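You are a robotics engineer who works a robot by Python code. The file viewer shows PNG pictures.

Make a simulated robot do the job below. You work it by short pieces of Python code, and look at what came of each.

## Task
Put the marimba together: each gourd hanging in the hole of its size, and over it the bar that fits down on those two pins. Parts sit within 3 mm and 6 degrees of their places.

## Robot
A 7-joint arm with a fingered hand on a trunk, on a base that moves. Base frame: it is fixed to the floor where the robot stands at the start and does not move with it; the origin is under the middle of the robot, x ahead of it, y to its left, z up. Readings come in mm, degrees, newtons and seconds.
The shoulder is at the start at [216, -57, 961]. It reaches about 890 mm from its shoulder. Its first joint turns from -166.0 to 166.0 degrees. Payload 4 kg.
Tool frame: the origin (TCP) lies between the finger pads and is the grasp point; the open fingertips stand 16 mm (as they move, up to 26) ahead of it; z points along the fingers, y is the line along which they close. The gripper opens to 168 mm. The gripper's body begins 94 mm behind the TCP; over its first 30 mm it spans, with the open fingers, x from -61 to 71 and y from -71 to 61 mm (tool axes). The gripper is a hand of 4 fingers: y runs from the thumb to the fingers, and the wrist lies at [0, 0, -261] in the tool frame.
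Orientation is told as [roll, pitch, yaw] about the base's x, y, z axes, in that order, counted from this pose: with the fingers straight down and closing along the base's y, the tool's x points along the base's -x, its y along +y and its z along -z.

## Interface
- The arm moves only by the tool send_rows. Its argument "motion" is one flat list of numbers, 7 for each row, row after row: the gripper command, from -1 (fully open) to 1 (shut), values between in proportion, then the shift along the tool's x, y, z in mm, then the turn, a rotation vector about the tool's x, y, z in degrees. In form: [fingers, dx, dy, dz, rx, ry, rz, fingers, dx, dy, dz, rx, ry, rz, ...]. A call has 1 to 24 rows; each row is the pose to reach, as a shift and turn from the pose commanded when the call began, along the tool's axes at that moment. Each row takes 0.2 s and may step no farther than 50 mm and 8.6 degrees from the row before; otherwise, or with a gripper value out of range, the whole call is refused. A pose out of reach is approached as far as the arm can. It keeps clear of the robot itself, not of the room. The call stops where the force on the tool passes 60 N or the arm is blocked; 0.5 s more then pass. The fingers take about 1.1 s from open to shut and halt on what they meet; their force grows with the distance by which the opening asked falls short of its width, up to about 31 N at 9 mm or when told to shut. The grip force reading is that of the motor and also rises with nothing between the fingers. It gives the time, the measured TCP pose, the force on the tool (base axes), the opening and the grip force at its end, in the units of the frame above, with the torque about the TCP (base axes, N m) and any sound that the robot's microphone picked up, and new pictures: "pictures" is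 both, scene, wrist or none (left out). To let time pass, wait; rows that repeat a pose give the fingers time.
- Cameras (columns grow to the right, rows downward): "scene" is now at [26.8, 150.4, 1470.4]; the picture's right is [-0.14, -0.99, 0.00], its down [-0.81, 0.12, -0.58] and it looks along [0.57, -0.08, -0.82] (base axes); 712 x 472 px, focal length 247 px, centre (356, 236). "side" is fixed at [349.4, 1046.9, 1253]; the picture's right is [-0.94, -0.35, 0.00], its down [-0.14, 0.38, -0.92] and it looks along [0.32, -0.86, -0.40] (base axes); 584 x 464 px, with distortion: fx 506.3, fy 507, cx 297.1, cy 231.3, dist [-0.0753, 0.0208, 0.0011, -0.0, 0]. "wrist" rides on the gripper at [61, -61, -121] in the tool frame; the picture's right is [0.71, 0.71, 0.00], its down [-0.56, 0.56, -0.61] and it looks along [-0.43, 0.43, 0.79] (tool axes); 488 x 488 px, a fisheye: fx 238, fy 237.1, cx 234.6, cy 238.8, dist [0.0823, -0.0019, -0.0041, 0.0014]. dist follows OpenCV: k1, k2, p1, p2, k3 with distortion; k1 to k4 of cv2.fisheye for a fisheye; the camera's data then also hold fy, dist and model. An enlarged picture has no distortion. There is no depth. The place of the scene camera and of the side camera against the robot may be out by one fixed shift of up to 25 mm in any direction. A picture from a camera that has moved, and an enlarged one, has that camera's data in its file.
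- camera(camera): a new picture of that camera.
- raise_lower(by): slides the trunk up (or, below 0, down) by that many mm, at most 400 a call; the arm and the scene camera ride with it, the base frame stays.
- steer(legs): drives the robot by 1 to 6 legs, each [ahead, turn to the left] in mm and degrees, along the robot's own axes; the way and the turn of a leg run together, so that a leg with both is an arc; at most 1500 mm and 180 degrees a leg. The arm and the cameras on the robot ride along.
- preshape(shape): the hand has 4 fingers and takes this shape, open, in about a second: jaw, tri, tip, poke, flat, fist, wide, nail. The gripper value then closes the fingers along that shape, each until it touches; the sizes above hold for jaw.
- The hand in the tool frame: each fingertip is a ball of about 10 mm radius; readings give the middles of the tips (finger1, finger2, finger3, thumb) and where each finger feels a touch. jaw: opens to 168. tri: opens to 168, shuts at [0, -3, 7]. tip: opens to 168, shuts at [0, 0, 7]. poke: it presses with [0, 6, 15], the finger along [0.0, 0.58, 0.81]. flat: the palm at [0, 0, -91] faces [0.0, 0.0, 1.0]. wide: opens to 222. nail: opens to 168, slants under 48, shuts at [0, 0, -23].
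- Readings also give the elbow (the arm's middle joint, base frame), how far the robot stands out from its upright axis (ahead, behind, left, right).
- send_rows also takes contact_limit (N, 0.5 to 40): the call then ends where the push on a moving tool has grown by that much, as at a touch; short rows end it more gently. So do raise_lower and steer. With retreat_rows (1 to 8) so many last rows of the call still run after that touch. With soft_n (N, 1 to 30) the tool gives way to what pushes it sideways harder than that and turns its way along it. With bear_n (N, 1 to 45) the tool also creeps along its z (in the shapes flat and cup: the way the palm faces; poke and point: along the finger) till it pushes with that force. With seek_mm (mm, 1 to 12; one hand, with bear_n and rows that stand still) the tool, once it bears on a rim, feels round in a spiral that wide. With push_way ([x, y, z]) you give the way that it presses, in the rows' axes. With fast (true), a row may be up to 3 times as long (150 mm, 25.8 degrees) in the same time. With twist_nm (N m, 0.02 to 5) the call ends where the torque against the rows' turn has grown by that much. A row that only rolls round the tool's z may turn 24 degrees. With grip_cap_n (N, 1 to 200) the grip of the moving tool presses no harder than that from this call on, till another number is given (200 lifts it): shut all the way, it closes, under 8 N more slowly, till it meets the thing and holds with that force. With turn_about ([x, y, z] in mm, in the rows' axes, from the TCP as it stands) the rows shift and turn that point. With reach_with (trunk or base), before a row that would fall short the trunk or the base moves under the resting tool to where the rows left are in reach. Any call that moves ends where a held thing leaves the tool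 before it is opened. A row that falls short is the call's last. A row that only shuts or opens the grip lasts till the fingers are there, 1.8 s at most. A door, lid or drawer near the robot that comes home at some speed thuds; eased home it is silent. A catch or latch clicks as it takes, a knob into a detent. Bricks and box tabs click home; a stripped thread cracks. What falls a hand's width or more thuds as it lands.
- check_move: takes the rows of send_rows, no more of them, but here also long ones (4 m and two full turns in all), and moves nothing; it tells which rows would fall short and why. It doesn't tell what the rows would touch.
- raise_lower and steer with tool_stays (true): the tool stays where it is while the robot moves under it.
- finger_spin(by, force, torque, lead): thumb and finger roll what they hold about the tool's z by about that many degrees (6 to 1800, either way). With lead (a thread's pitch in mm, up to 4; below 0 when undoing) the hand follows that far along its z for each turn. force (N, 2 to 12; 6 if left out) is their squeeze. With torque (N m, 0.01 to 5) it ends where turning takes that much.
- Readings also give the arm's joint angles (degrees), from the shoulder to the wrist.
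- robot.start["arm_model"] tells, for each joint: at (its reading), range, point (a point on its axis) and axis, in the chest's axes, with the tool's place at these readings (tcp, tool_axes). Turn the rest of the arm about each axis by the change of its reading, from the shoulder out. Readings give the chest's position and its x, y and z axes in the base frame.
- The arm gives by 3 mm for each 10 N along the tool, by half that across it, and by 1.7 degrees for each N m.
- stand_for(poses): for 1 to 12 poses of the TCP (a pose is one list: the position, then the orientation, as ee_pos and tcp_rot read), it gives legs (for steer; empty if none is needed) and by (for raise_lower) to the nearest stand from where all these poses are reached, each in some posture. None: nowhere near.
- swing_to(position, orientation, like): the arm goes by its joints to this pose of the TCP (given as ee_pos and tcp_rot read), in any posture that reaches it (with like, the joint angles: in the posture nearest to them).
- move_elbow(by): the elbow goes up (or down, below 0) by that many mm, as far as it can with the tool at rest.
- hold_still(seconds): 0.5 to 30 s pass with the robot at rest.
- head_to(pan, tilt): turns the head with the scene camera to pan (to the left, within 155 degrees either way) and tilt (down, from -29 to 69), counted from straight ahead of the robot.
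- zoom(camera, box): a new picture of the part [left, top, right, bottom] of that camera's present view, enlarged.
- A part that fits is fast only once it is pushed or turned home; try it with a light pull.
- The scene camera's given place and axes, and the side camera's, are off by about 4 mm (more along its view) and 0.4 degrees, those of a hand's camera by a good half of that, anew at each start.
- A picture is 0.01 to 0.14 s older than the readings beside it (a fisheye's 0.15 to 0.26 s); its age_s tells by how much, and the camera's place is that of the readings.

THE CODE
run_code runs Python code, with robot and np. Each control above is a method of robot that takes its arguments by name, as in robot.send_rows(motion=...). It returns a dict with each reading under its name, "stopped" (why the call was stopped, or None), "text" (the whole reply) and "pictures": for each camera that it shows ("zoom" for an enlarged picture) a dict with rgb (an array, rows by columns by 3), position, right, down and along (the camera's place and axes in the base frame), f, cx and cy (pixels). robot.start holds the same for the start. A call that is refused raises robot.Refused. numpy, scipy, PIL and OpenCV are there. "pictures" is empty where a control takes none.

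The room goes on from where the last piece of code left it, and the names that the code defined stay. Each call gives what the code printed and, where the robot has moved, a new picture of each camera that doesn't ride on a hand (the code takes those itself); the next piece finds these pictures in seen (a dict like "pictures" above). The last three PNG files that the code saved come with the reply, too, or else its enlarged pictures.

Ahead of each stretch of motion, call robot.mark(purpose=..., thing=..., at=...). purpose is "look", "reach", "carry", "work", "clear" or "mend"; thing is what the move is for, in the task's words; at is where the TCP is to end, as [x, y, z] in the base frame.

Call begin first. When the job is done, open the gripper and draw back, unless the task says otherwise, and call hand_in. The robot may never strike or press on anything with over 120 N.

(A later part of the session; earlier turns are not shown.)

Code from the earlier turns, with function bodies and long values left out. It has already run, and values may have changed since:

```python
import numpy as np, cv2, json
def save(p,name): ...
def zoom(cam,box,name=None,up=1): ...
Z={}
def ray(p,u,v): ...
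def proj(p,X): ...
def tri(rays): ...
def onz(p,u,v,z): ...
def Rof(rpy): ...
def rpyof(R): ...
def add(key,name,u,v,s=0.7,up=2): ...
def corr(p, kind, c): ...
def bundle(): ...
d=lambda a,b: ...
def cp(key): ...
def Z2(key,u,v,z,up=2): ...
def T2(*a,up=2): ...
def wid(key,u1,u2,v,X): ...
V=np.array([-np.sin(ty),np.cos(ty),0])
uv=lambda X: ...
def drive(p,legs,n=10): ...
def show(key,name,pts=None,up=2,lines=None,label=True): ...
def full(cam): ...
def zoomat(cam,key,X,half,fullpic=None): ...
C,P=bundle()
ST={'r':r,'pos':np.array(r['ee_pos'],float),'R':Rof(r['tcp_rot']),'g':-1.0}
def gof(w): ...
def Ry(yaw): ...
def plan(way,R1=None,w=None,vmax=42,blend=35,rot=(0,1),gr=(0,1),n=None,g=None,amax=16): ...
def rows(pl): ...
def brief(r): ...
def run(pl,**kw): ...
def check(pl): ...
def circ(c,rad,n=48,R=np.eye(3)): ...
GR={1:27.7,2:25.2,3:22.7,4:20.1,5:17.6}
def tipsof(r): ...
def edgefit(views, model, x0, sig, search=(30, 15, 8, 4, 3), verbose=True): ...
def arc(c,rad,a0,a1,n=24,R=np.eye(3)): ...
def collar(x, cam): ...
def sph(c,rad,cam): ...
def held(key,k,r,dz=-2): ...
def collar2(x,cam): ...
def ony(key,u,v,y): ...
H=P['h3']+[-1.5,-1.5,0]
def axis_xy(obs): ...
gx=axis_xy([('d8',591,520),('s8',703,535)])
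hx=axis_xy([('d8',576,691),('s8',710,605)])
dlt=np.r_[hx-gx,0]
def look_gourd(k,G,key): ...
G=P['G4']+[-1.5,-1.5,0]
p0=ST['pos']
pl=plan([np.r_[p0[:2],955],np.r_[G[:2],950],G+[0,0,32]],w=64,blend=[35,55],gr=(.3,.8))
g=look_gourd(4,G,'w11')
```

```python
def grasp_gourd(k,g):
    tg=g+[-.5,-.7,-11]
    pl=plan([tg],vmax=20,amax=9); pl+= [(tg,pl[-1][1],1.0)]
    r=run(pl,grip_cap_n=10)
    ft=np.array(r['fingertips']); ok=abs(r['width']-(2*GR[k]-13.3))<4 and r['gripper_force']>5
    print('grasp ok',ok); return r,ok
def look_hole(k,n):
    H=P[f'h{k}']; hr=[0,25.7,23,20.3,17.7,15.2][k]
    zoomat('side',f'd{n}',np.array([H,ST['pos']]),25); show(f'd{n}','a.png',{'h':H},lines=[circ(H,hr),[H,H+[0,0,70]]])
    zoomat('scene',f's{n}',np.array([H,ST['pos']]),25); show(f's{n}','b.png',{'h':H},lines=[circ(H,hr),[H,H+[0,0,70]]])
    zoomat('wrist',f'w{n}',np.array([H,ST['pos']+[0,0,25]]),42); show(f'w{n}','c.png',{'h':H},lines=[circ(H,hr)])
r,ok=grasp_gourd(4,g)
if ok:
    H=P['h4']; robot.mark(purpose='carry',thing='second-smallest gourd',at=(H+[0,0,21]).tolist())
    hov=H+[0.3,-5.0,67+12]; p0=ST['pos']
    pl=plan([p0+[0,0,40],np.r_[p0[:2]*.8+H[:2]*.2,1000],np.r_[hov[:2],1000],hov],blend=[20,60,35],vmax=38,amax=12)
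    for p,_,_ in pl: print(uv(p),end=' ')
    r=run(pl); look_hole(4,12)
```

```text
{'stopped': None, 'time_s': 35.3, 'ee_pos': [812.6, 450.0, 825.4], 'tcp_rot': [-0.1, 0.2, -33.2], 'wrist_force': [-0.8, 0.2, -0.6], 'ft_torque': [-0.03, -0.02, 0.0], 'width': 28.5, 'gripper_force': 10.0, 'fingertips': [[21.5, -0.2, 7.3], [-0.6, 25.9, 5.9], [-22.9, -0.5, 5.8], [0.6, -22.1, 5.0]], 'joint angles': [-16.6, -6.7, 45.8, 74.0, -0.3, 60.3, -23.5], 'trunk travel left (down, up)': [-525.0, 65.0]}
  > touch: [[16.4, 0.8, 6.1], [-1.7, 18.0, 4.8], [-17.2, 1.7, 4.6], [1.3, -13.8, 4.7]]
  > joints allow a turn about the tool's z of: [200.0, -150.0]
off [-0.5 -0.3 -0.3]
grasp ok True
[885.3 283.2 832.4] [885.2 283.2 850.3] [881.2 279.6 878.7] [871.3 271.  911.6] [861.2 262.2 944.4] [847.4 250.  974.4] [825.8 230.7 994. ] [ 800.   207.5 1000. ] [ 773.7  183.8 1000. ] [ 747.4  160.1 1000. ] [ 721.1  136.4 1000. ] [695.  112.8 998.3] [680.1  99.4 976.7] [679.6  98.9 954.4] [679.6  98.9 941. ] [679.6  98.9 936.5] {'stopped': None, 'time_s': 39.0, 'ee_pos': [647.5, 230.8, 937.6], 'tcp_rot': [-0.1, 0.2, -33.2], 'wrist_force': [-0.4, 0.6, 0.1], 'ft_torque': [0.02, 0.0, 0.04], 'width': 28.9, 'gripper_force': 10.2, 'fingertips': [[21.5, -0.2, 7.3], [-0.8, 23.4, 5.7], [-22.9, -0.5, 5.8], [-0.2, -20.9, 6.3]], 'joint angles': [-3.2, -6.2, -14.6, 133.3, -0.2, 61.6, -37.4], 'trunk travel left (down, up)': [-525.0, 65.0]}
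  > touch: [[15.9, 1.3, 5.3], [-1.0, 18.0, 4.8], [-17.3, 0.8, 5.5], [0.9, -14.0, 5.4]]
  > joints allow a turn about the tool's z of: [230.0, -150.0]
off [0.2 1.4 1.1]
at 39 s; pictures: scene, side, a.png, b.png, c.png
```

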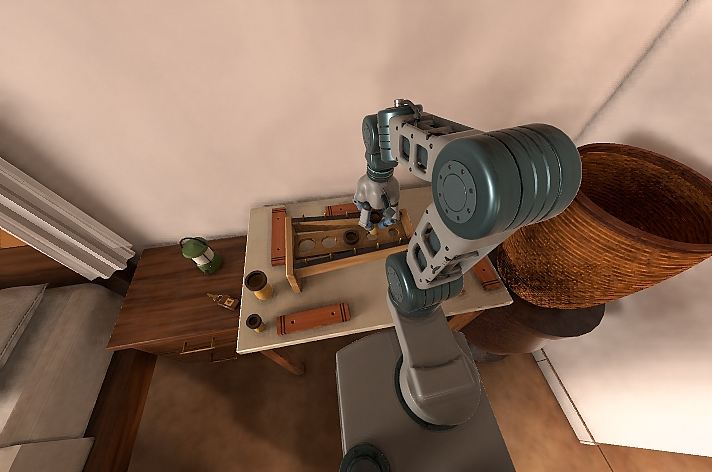

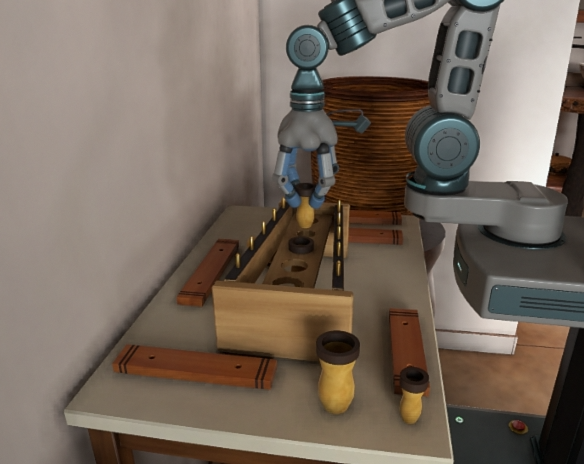

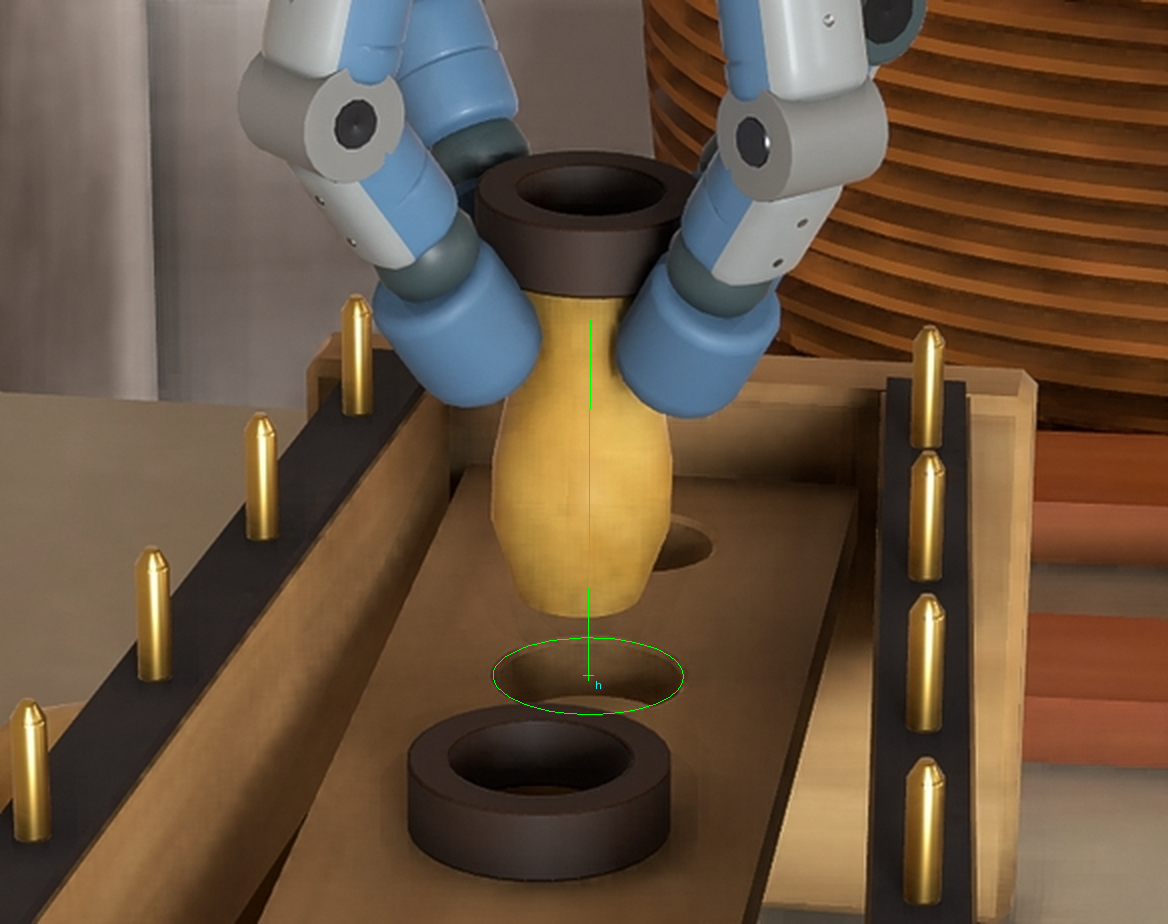

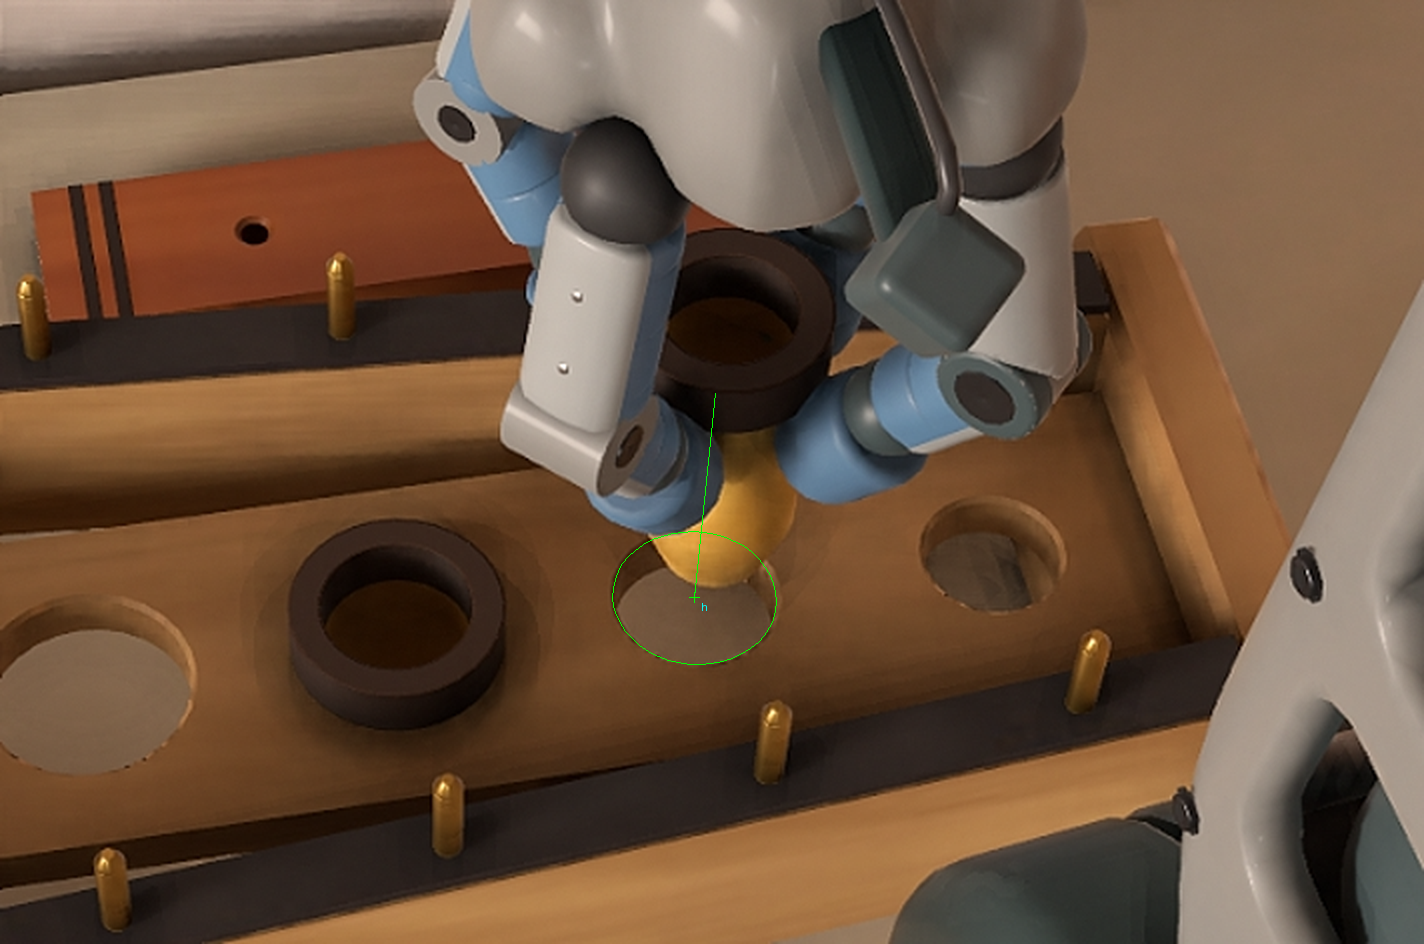

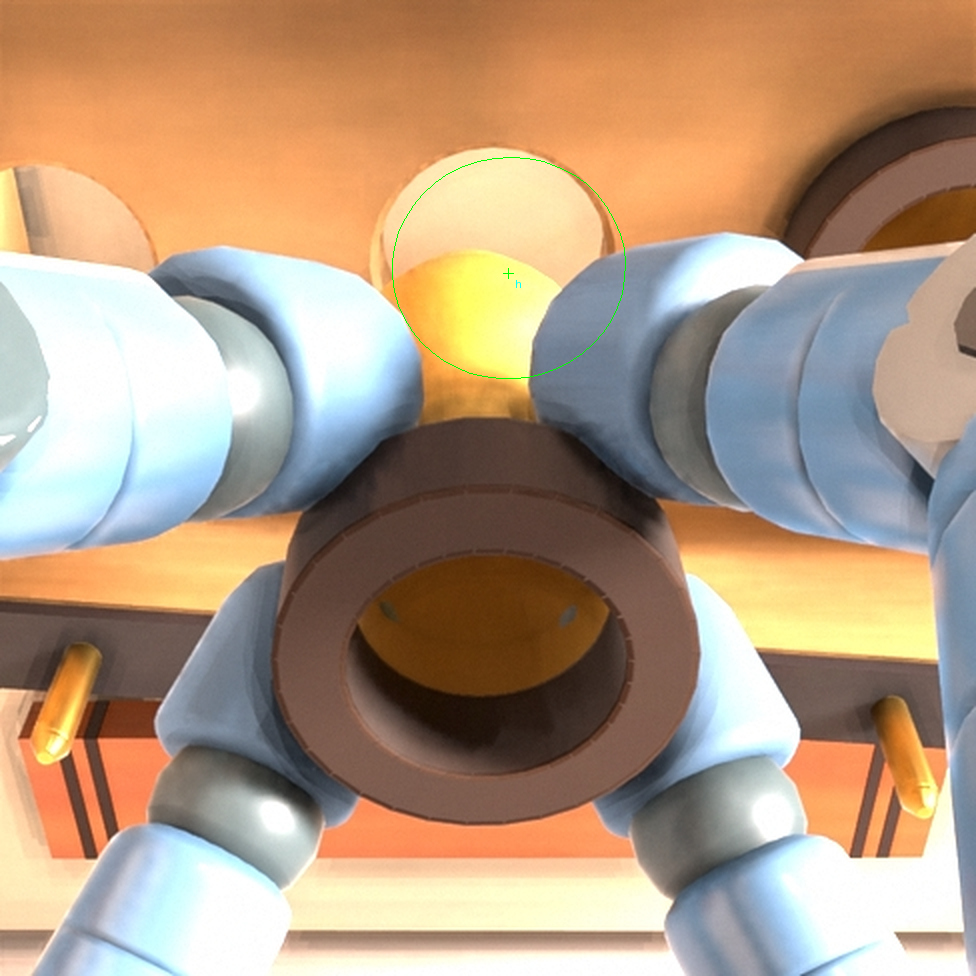

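```python
def insert(k,dlt,zend=878.5):
    p0=ST['pos']+dlt
    pl=plan([p0+[0,0,-11],np.r_[p0[:2],zend]],blend=5,vmax=9,amax=6)
    return run(pl,contact_limit=6)
def release(k,name,ws=None):
    robot.mark(purpose='clear',thing=name,at=(ST['pos']+[0,0,70]).tolist())
    w0=2*GR[k]-13
    return run([(ST['pos'].copy(),ST['R'],gof(w)) for w in (ws or (w0+6,w0+12,w0+21))])
gx=axis_xy([('d12',582,490),('s12',722,500)]); dlt=np.r_[P['h4'][:2]-gx,0]; print(dlt)
r=insert(4,dlt)
if not r['stopped']: r=release(4,'second-smallest gourd')
zoomat('side','d13',np.array([H,ST['pos']+[0,0,40]]),35); show('d13','a.png',lines=[circ(P['h4']+[0,0,13],GR[4])])
```

```text
[-2.9  3.9  0. ]
{'stopped': None, 'time_s': 42.0, 'ee_pos': [643.9, 233.4, 878.2], 'tcp_rot': [-0.1, 0.2, -33.2], 'wrist_force': [-0.5, 0.3, -0.3], 'ft_torque': [-0.02, -0.01, -0.01], 'width': 28.1, 'gripper_force': 10.6, 'fingertips': [[21.5, -0.2, 7.3], [-0.8, 23.4, 5.7], [-22.9, -0.5, 5.8], [-0.2, -20.9, 6.3]], 'joint angles': [-3.7, -6.4, -8.0, 140.5, -0.2, 47.8, -36.8], 'trunk travel left (down, up)': [-525.0, 65.0]}
  > touch: [[15.7, -0.2, 6.2], [-1.5, 17.6, 5.0], [-16.5, 1.5, 5.5], [-0.3, -14.3, 5.4]]
  > joints allow a turn about the tool's z of: [230.0, -150.0]
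off [-0.5  0.  -0.3]
{'stopped': None, 'time_s': 43.9, 'ee_pos': [643.9, 233.3, 878.4], 'tcp_rot': [-0.1, 0.2, -33.2], 'wrist_force': [0.3, -0.2, 0.2], 'ft_torque': [-0.05, 0.0, 0.0], 'width': 45.9, 'gripper_force': 0.0, 'fingertips': [[33.4, 0.0, 6.3], [0.4, 34.5, 7.3], [-32.8, 0.5, 7.3], [-0.2, -33.4, 6.9]], 'joint angles': [-3.7, -6.4, -8.1, 140.5, -0.2, 47.8, -36.8], 'trunk travel left (down, up)': [-525.0, 65.0]}
  > mean force: [-0.23, 0.24, -0.06]
  > joints allow a turn about the tool's z of: [230.0, -150.0]
off [-0.5 -0.1 -0.1]
at 44 s; pictures: scene, side, a.png
```

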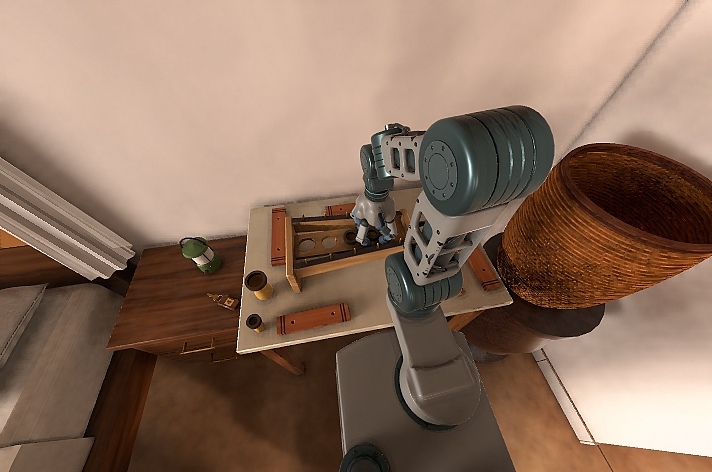

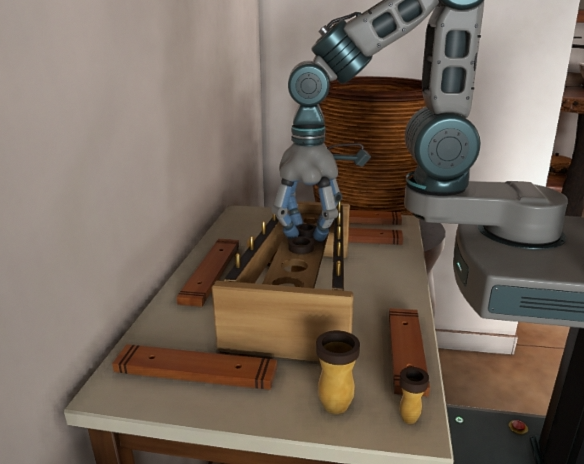

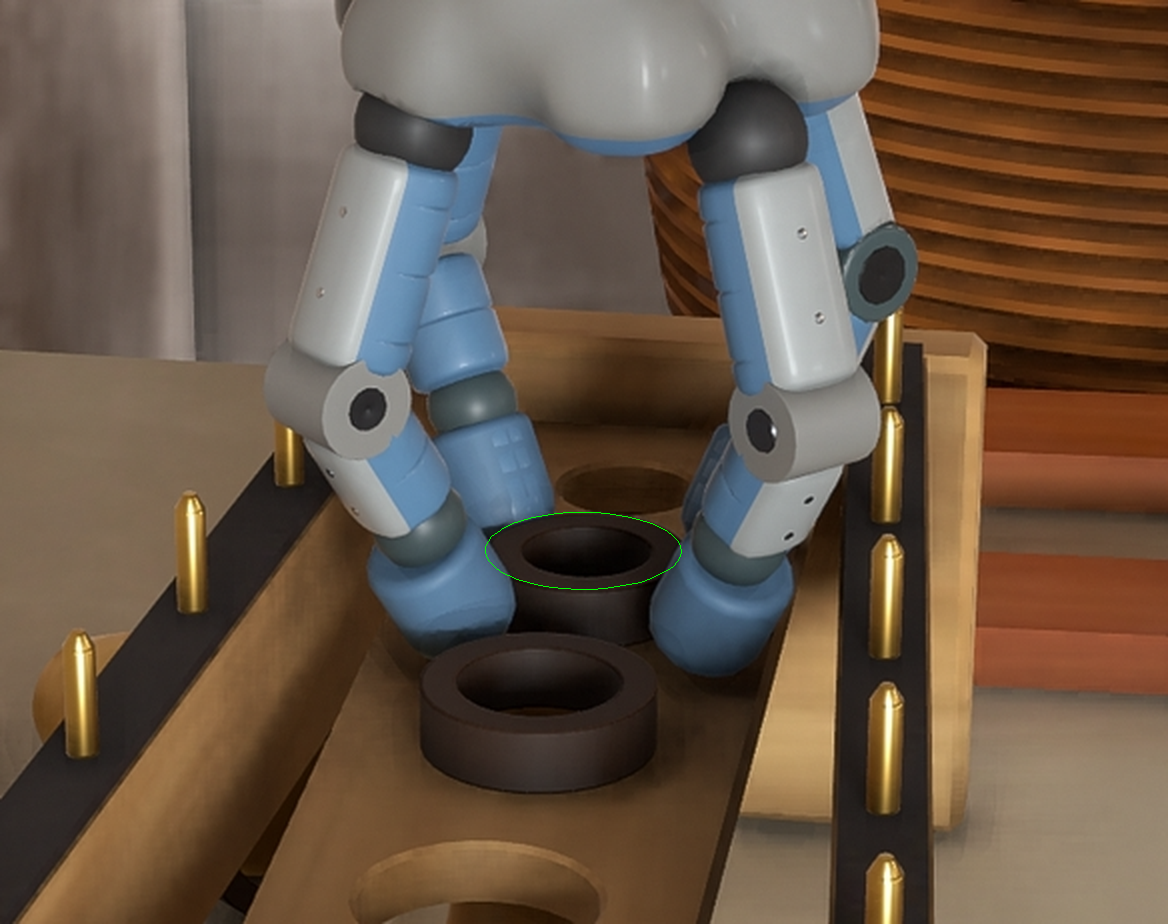

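```python
G=P['G5']+[0,-1.5,0]
robot.mark(purpose='reach',thing='smallest gourd',at=(G+[0,0,-11]).tolist())
p0=ST['pos']
pl=plan([np.r_[p0[:2],955],np.r_[G[:2],950],G+[0,0,32]],w=59,blend=[35,55],gr=(.3,.8))
check(pl)
r=run(pl)
g=look_gourd(5,G,'w14')
```

```text
16 rows every row is in reach
fingertips at the last pose, as now bent (base frame): [[362.0, 557.0, 854.0], [408.0, 567.0, 854.0], [417.0, 520.0, 854.0], [371.0, 511.0, 854.0]]
{'stopped': None, 'time_s': 47.6, 'ee_pos': [389.1, 539.7, 861.3], 'tcp_rot': [-0.1, 0.2, -33.2], 'wrist_force': [-1.2, 0.1, -0.7], 'ft_torque': [0.04, 0.01, -0.02], 'width': 55.3, 'gripper_force': 0.1, 'fingertips': [[39.1, -0.1, 7.6], [0.3, 37.9, 6.3], [-38.1, -0.3, 7.1], [0.2, -38.2, 7.1]], 'joint angles': [-55.8, -12.3, 3.6, 131.8, -0.3, 44.6, 21.3], 'trunk travel left (down, up)': [-525.0, 65.0]}
  > joints allow a turn about the tool's z of: [170.0, -210.0]
off [-0.5  1.3  0.8]
fit [390.13, 536.55, 828.52, 18.29, 11.8, 13.21] n 89 med 0.19
gourd [389.8 538.  828.5] minus hand [  0.7  -1.7 -32.8] minus cmd [  0.3  -0.4 -32. ]
at 48 s; pictures: scene, side, a.png
```

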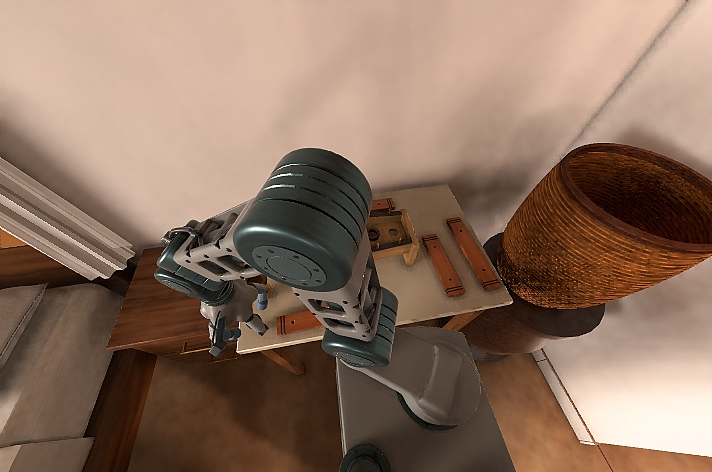

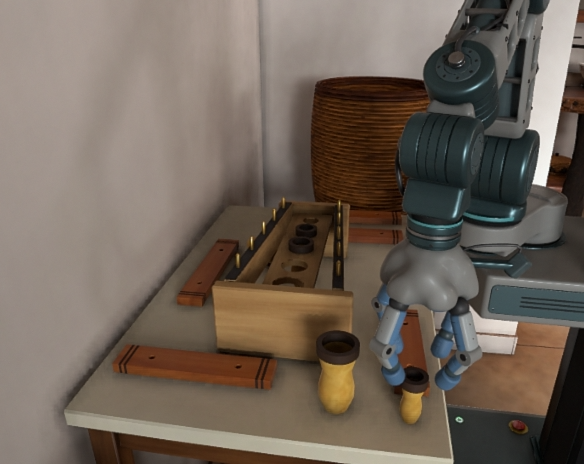

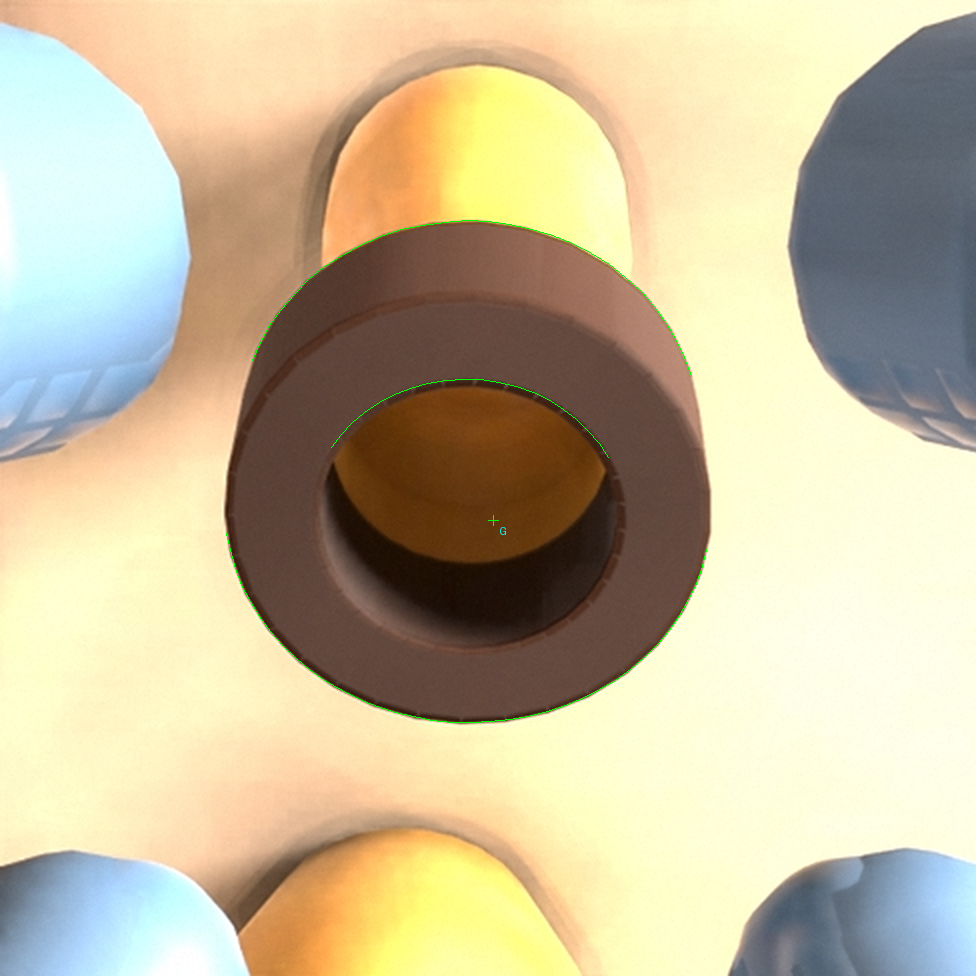

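```python
GR[5]=18.0
r,ok=grasp_gourd(5,g)
if ok:
    H=P['h5']; robot.mark(purpose='carry',thing='smallest gourd',at=(H+[0,0,25]).tolist())
    hov=H+[-1.5,-2.5,59+12]; p0=ST['pos']
    pl=plan([p0+[0,0,60],np.r_[p0[:2]*.85+H[:2]*.15,992],np.r_[hov[:2],992],hov],blend=[30,55,35],vmax=38,amax=12)
    for p,_,_ in pl: print(uv(p),end=' ')
    r=run(pl); look_hole(5,15)
```

```text
{'stopped': None, 'time_s': 50.4, 'ee_pos': [389.5, 538.2, 817.0], 'tcp_rot': [-0.1, 0.2, -33.2], 'wrist_force': [-1.1, 0.1, -0.2], 'ft_torque': [-0.05, -0.01, 0.01], 'width': 21.7, 'gripper_force': 10.1, 'fingertips': [[21.0, 0.6, 6.6], [0.1, 22.2, 6.8], [-20.6, 0.0, 7.4], [0.0, -19.7, 6.9]], 'joint angles': [-55.7, -12.4, 10.9, 134.0, -0.3, 35.1, 21.3], 'trunk travel left (down, up)': [-525.0, 65.0]}
  > touch: [[14.3, -0.3, 6.1], [-0.2, 14.7, 5.5], [-15.0, 1.0, 6.6], [-0.6, -14.2, 5.2]]
  > joints allow a turn about the tool's z of: [170.0, -210.0]
off [ 0.2  0.9 -0.5]
grasp ok True
[486.6 451.2 824.7] [486.6 451.2 843.7] [488.  448.2 874.4] [494.5 434.3 908.6] [502.7 416.8 940.9] [512.6 395.7 970.3] [526.4 365.9 988.1] [542.1 332.  992. ] [557.9 297.8 992. ] [573.6 263.6 992. ] [589.4 229.4 992. ] [605.2 195.2 992. ] [621.  160.9 992. ] [636.8 126.7 992. ] [652.6  92.5 992. ] [668.3  58.4 991.3] [678.4  36.6 971.3] [678.9  35.4 947.6] [678.9  35.4 933.3] [678.9  35.4 928.6] {'stopped': None, 'time_s': 54.8, 'ee_pos': [659.5, 167.3, 928.1], 'tcp_rot': [-0.1, 0.2, -33.2], 'wrist_force': [-0.5, 0.6, -0.4], 'ft_torque': [-0.01, 0.02, -0.01], 'width': 21.9, 'gripper_force': 9.8, 'fingertips': [[20.0, -0.8, 5.6], [0.2, 20.1, 7.3], [-20.6, 0.0, 7.4], [0.6, -19.1, 6.1]], 'joint angles': [6.8, -7.7, -14.1, 134.6, -0.2, 59.8, -46.0], 'trunk travel left (down, up)': [-525.0, 65.0]}
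  > touch: [[14.8, 0.0, 6.2], [-1.4, 15.2, 5.6], [-14.1, 0.2, 5.6], [1.8, -13.8, 6.2]]
  > joints allow a turn about the tool's z of: [240.0, -140.0]
off [ 0.5  0.3 -0.5]
at 55 s; pictures: scene, side, a.png, b.png, c.png
```

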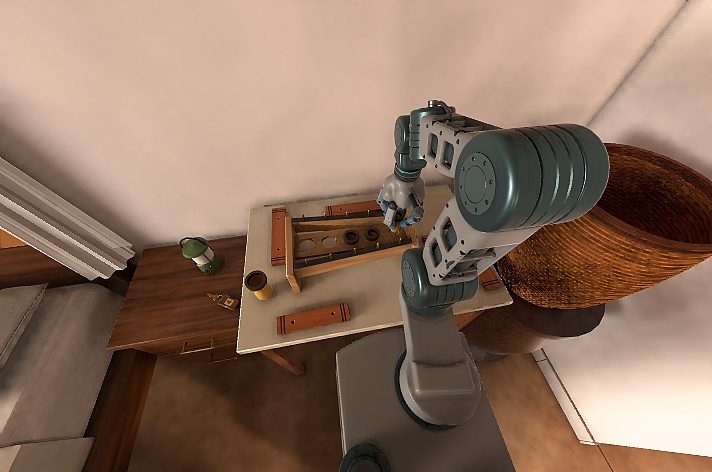

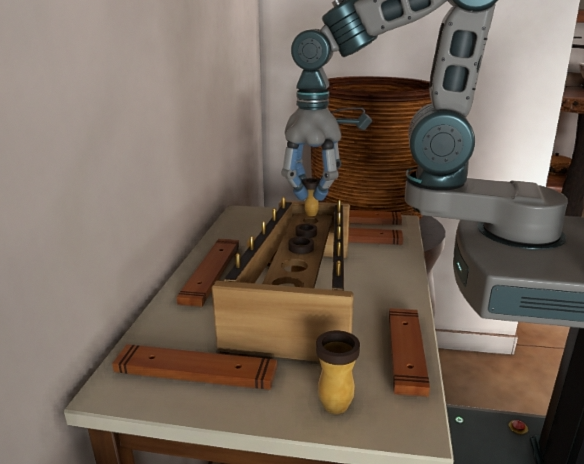

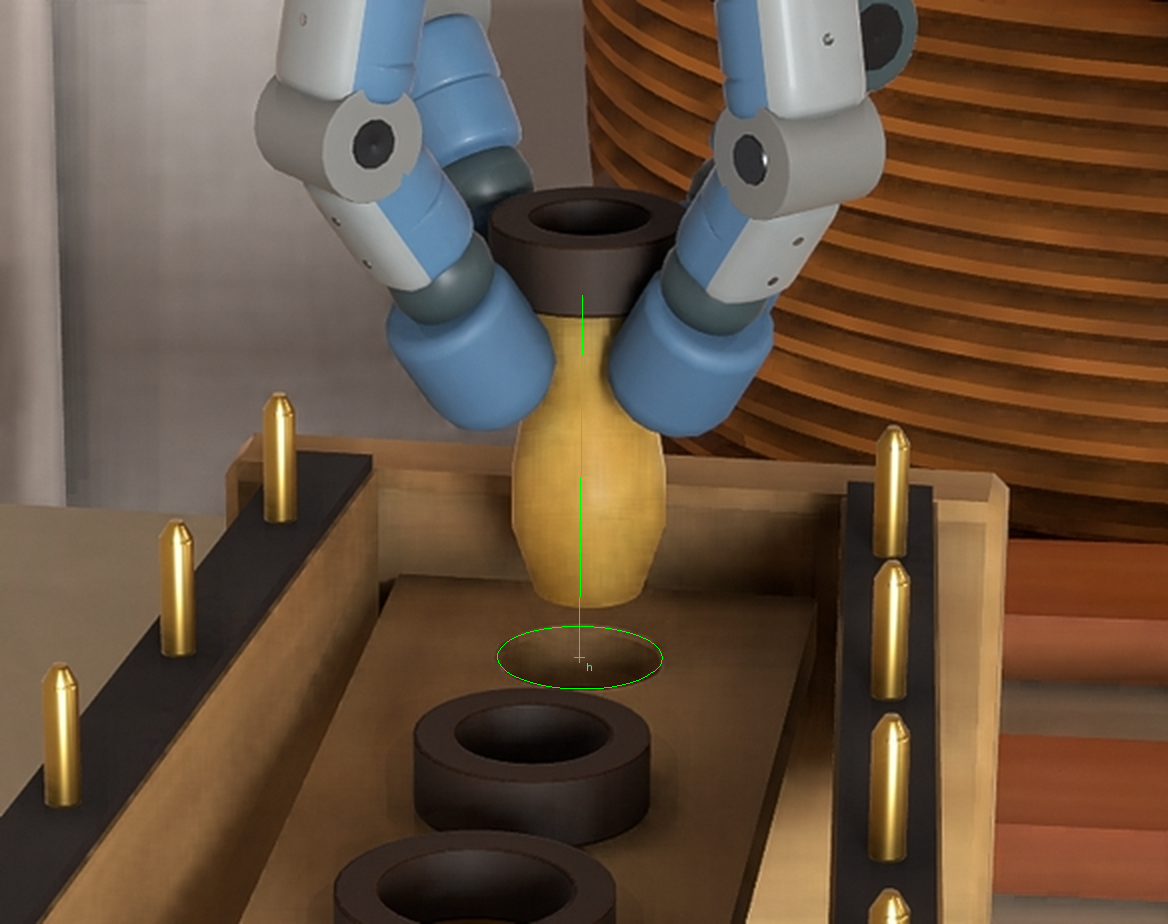

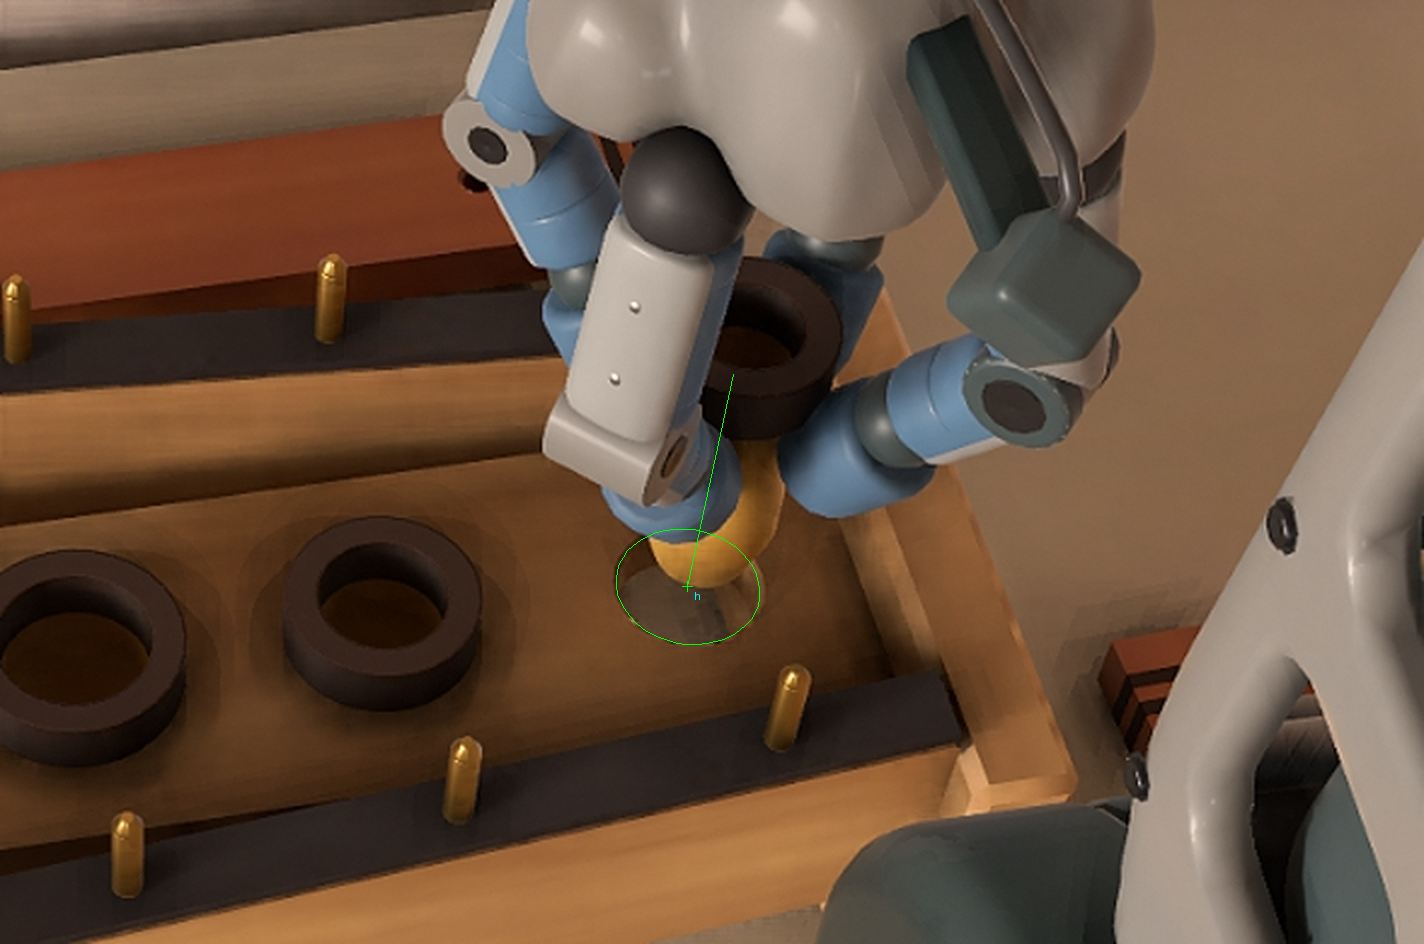

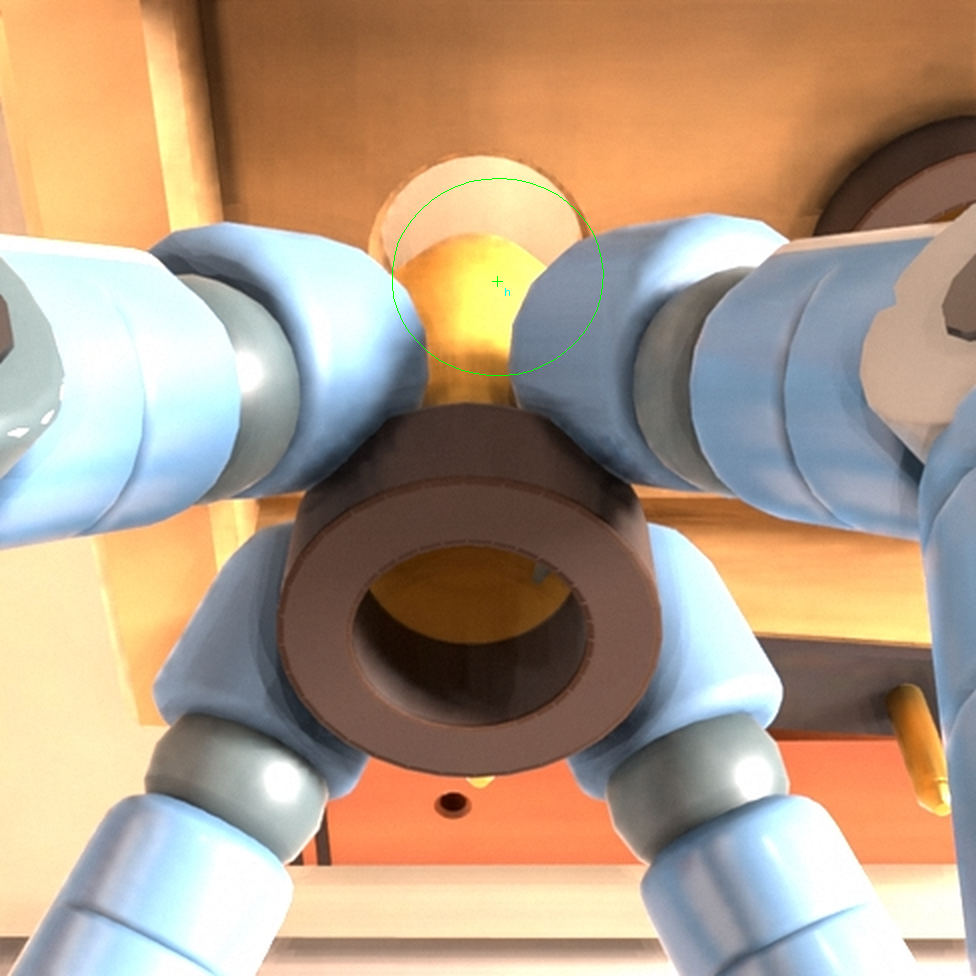

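```python
gx=axis_xy([('d15',589,490),('s15',716,505)]); dlt=np.r_[P['h5'][:2]-gx,0]; print(dlt)
r=insert(5,dlt,882)
if not r['stopped']: r=release(5,'smallest gourd',(28,34,41))
zoomat('side','d16',np.array([H,ST['pos']+[0,0,40]]),35); show('d16','a.png',lines=[circ(P['h5']+[0,0,13],GR[5])])
Z['w16']=full('wrist'); show('w16','b.png')
```

```text
[0.8 1.9 0. ]
{'stopped': None, 'time_s': 57.3, 'ee_pos': [657.9, 167.7, 882.1], 'tcp_rot': [-0.1, 0.2, -33.2], 'wrist_force': [0.8, 0.1, -0.6], 'ft_torque': [-0.03, -0.03, 0.0], 'width': 22.1, 'gripper_force': 10.2, 'fingertips': [[20.0, -0.8, 5.6], [0.2, 20.1, 7.3], [-20.6, 0.0, 7.4], [0.6, -19.1, 6.1]], 'joint angles': [6.6, -7.8, -8.3, 139.8, -0.1, 48.7, -45.7], 'trunk travel left (down, up)': [-525.0, 65.0]}
  > touch: [[13.9, -0.3, 5.8], [-1.3, 15.2, 6.5], [-13.7, 0.8, 6.1], [1.0, -13.3, 6.3]]
  > joints allow a turn about the tool's z of: [240.0, -140.0]
off [-1.9 -1.2  0.1]
{'stopped': None, 'time_s': 58.8, 'ee_pos': [657.9, 167.8, 882.2], 'tcp_rot': [-0.1, 0.2, -33.2], 'wrist_force': [-0.7, 0.4, 0.2], 'ft_torque': [0.0, 0.0, 0.01], 'width': 40.6, 'gripper_force': 0.0, 'fingertips': [[30.0, -0.1, 5.6], [0.3, 31.1, 6.9], [-29.3, 0.1, 7.0], [-0.6, -30.0, 7.1]], 'joint angles': [6.6, -7.8, -8.4, 139.8, -0.1, 48.7, -45.7], 'trunk travel left (down, up)': [-525.0, 65.0]}
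  > mean force: [0.14, -0.09, -0.2]
  > joints allow a turn about the tool's z of: [240.0, -140.0]
off [-1.9 -1.1  0.2]
at 59 s; pictures: scene, side, a.png, b.png
```

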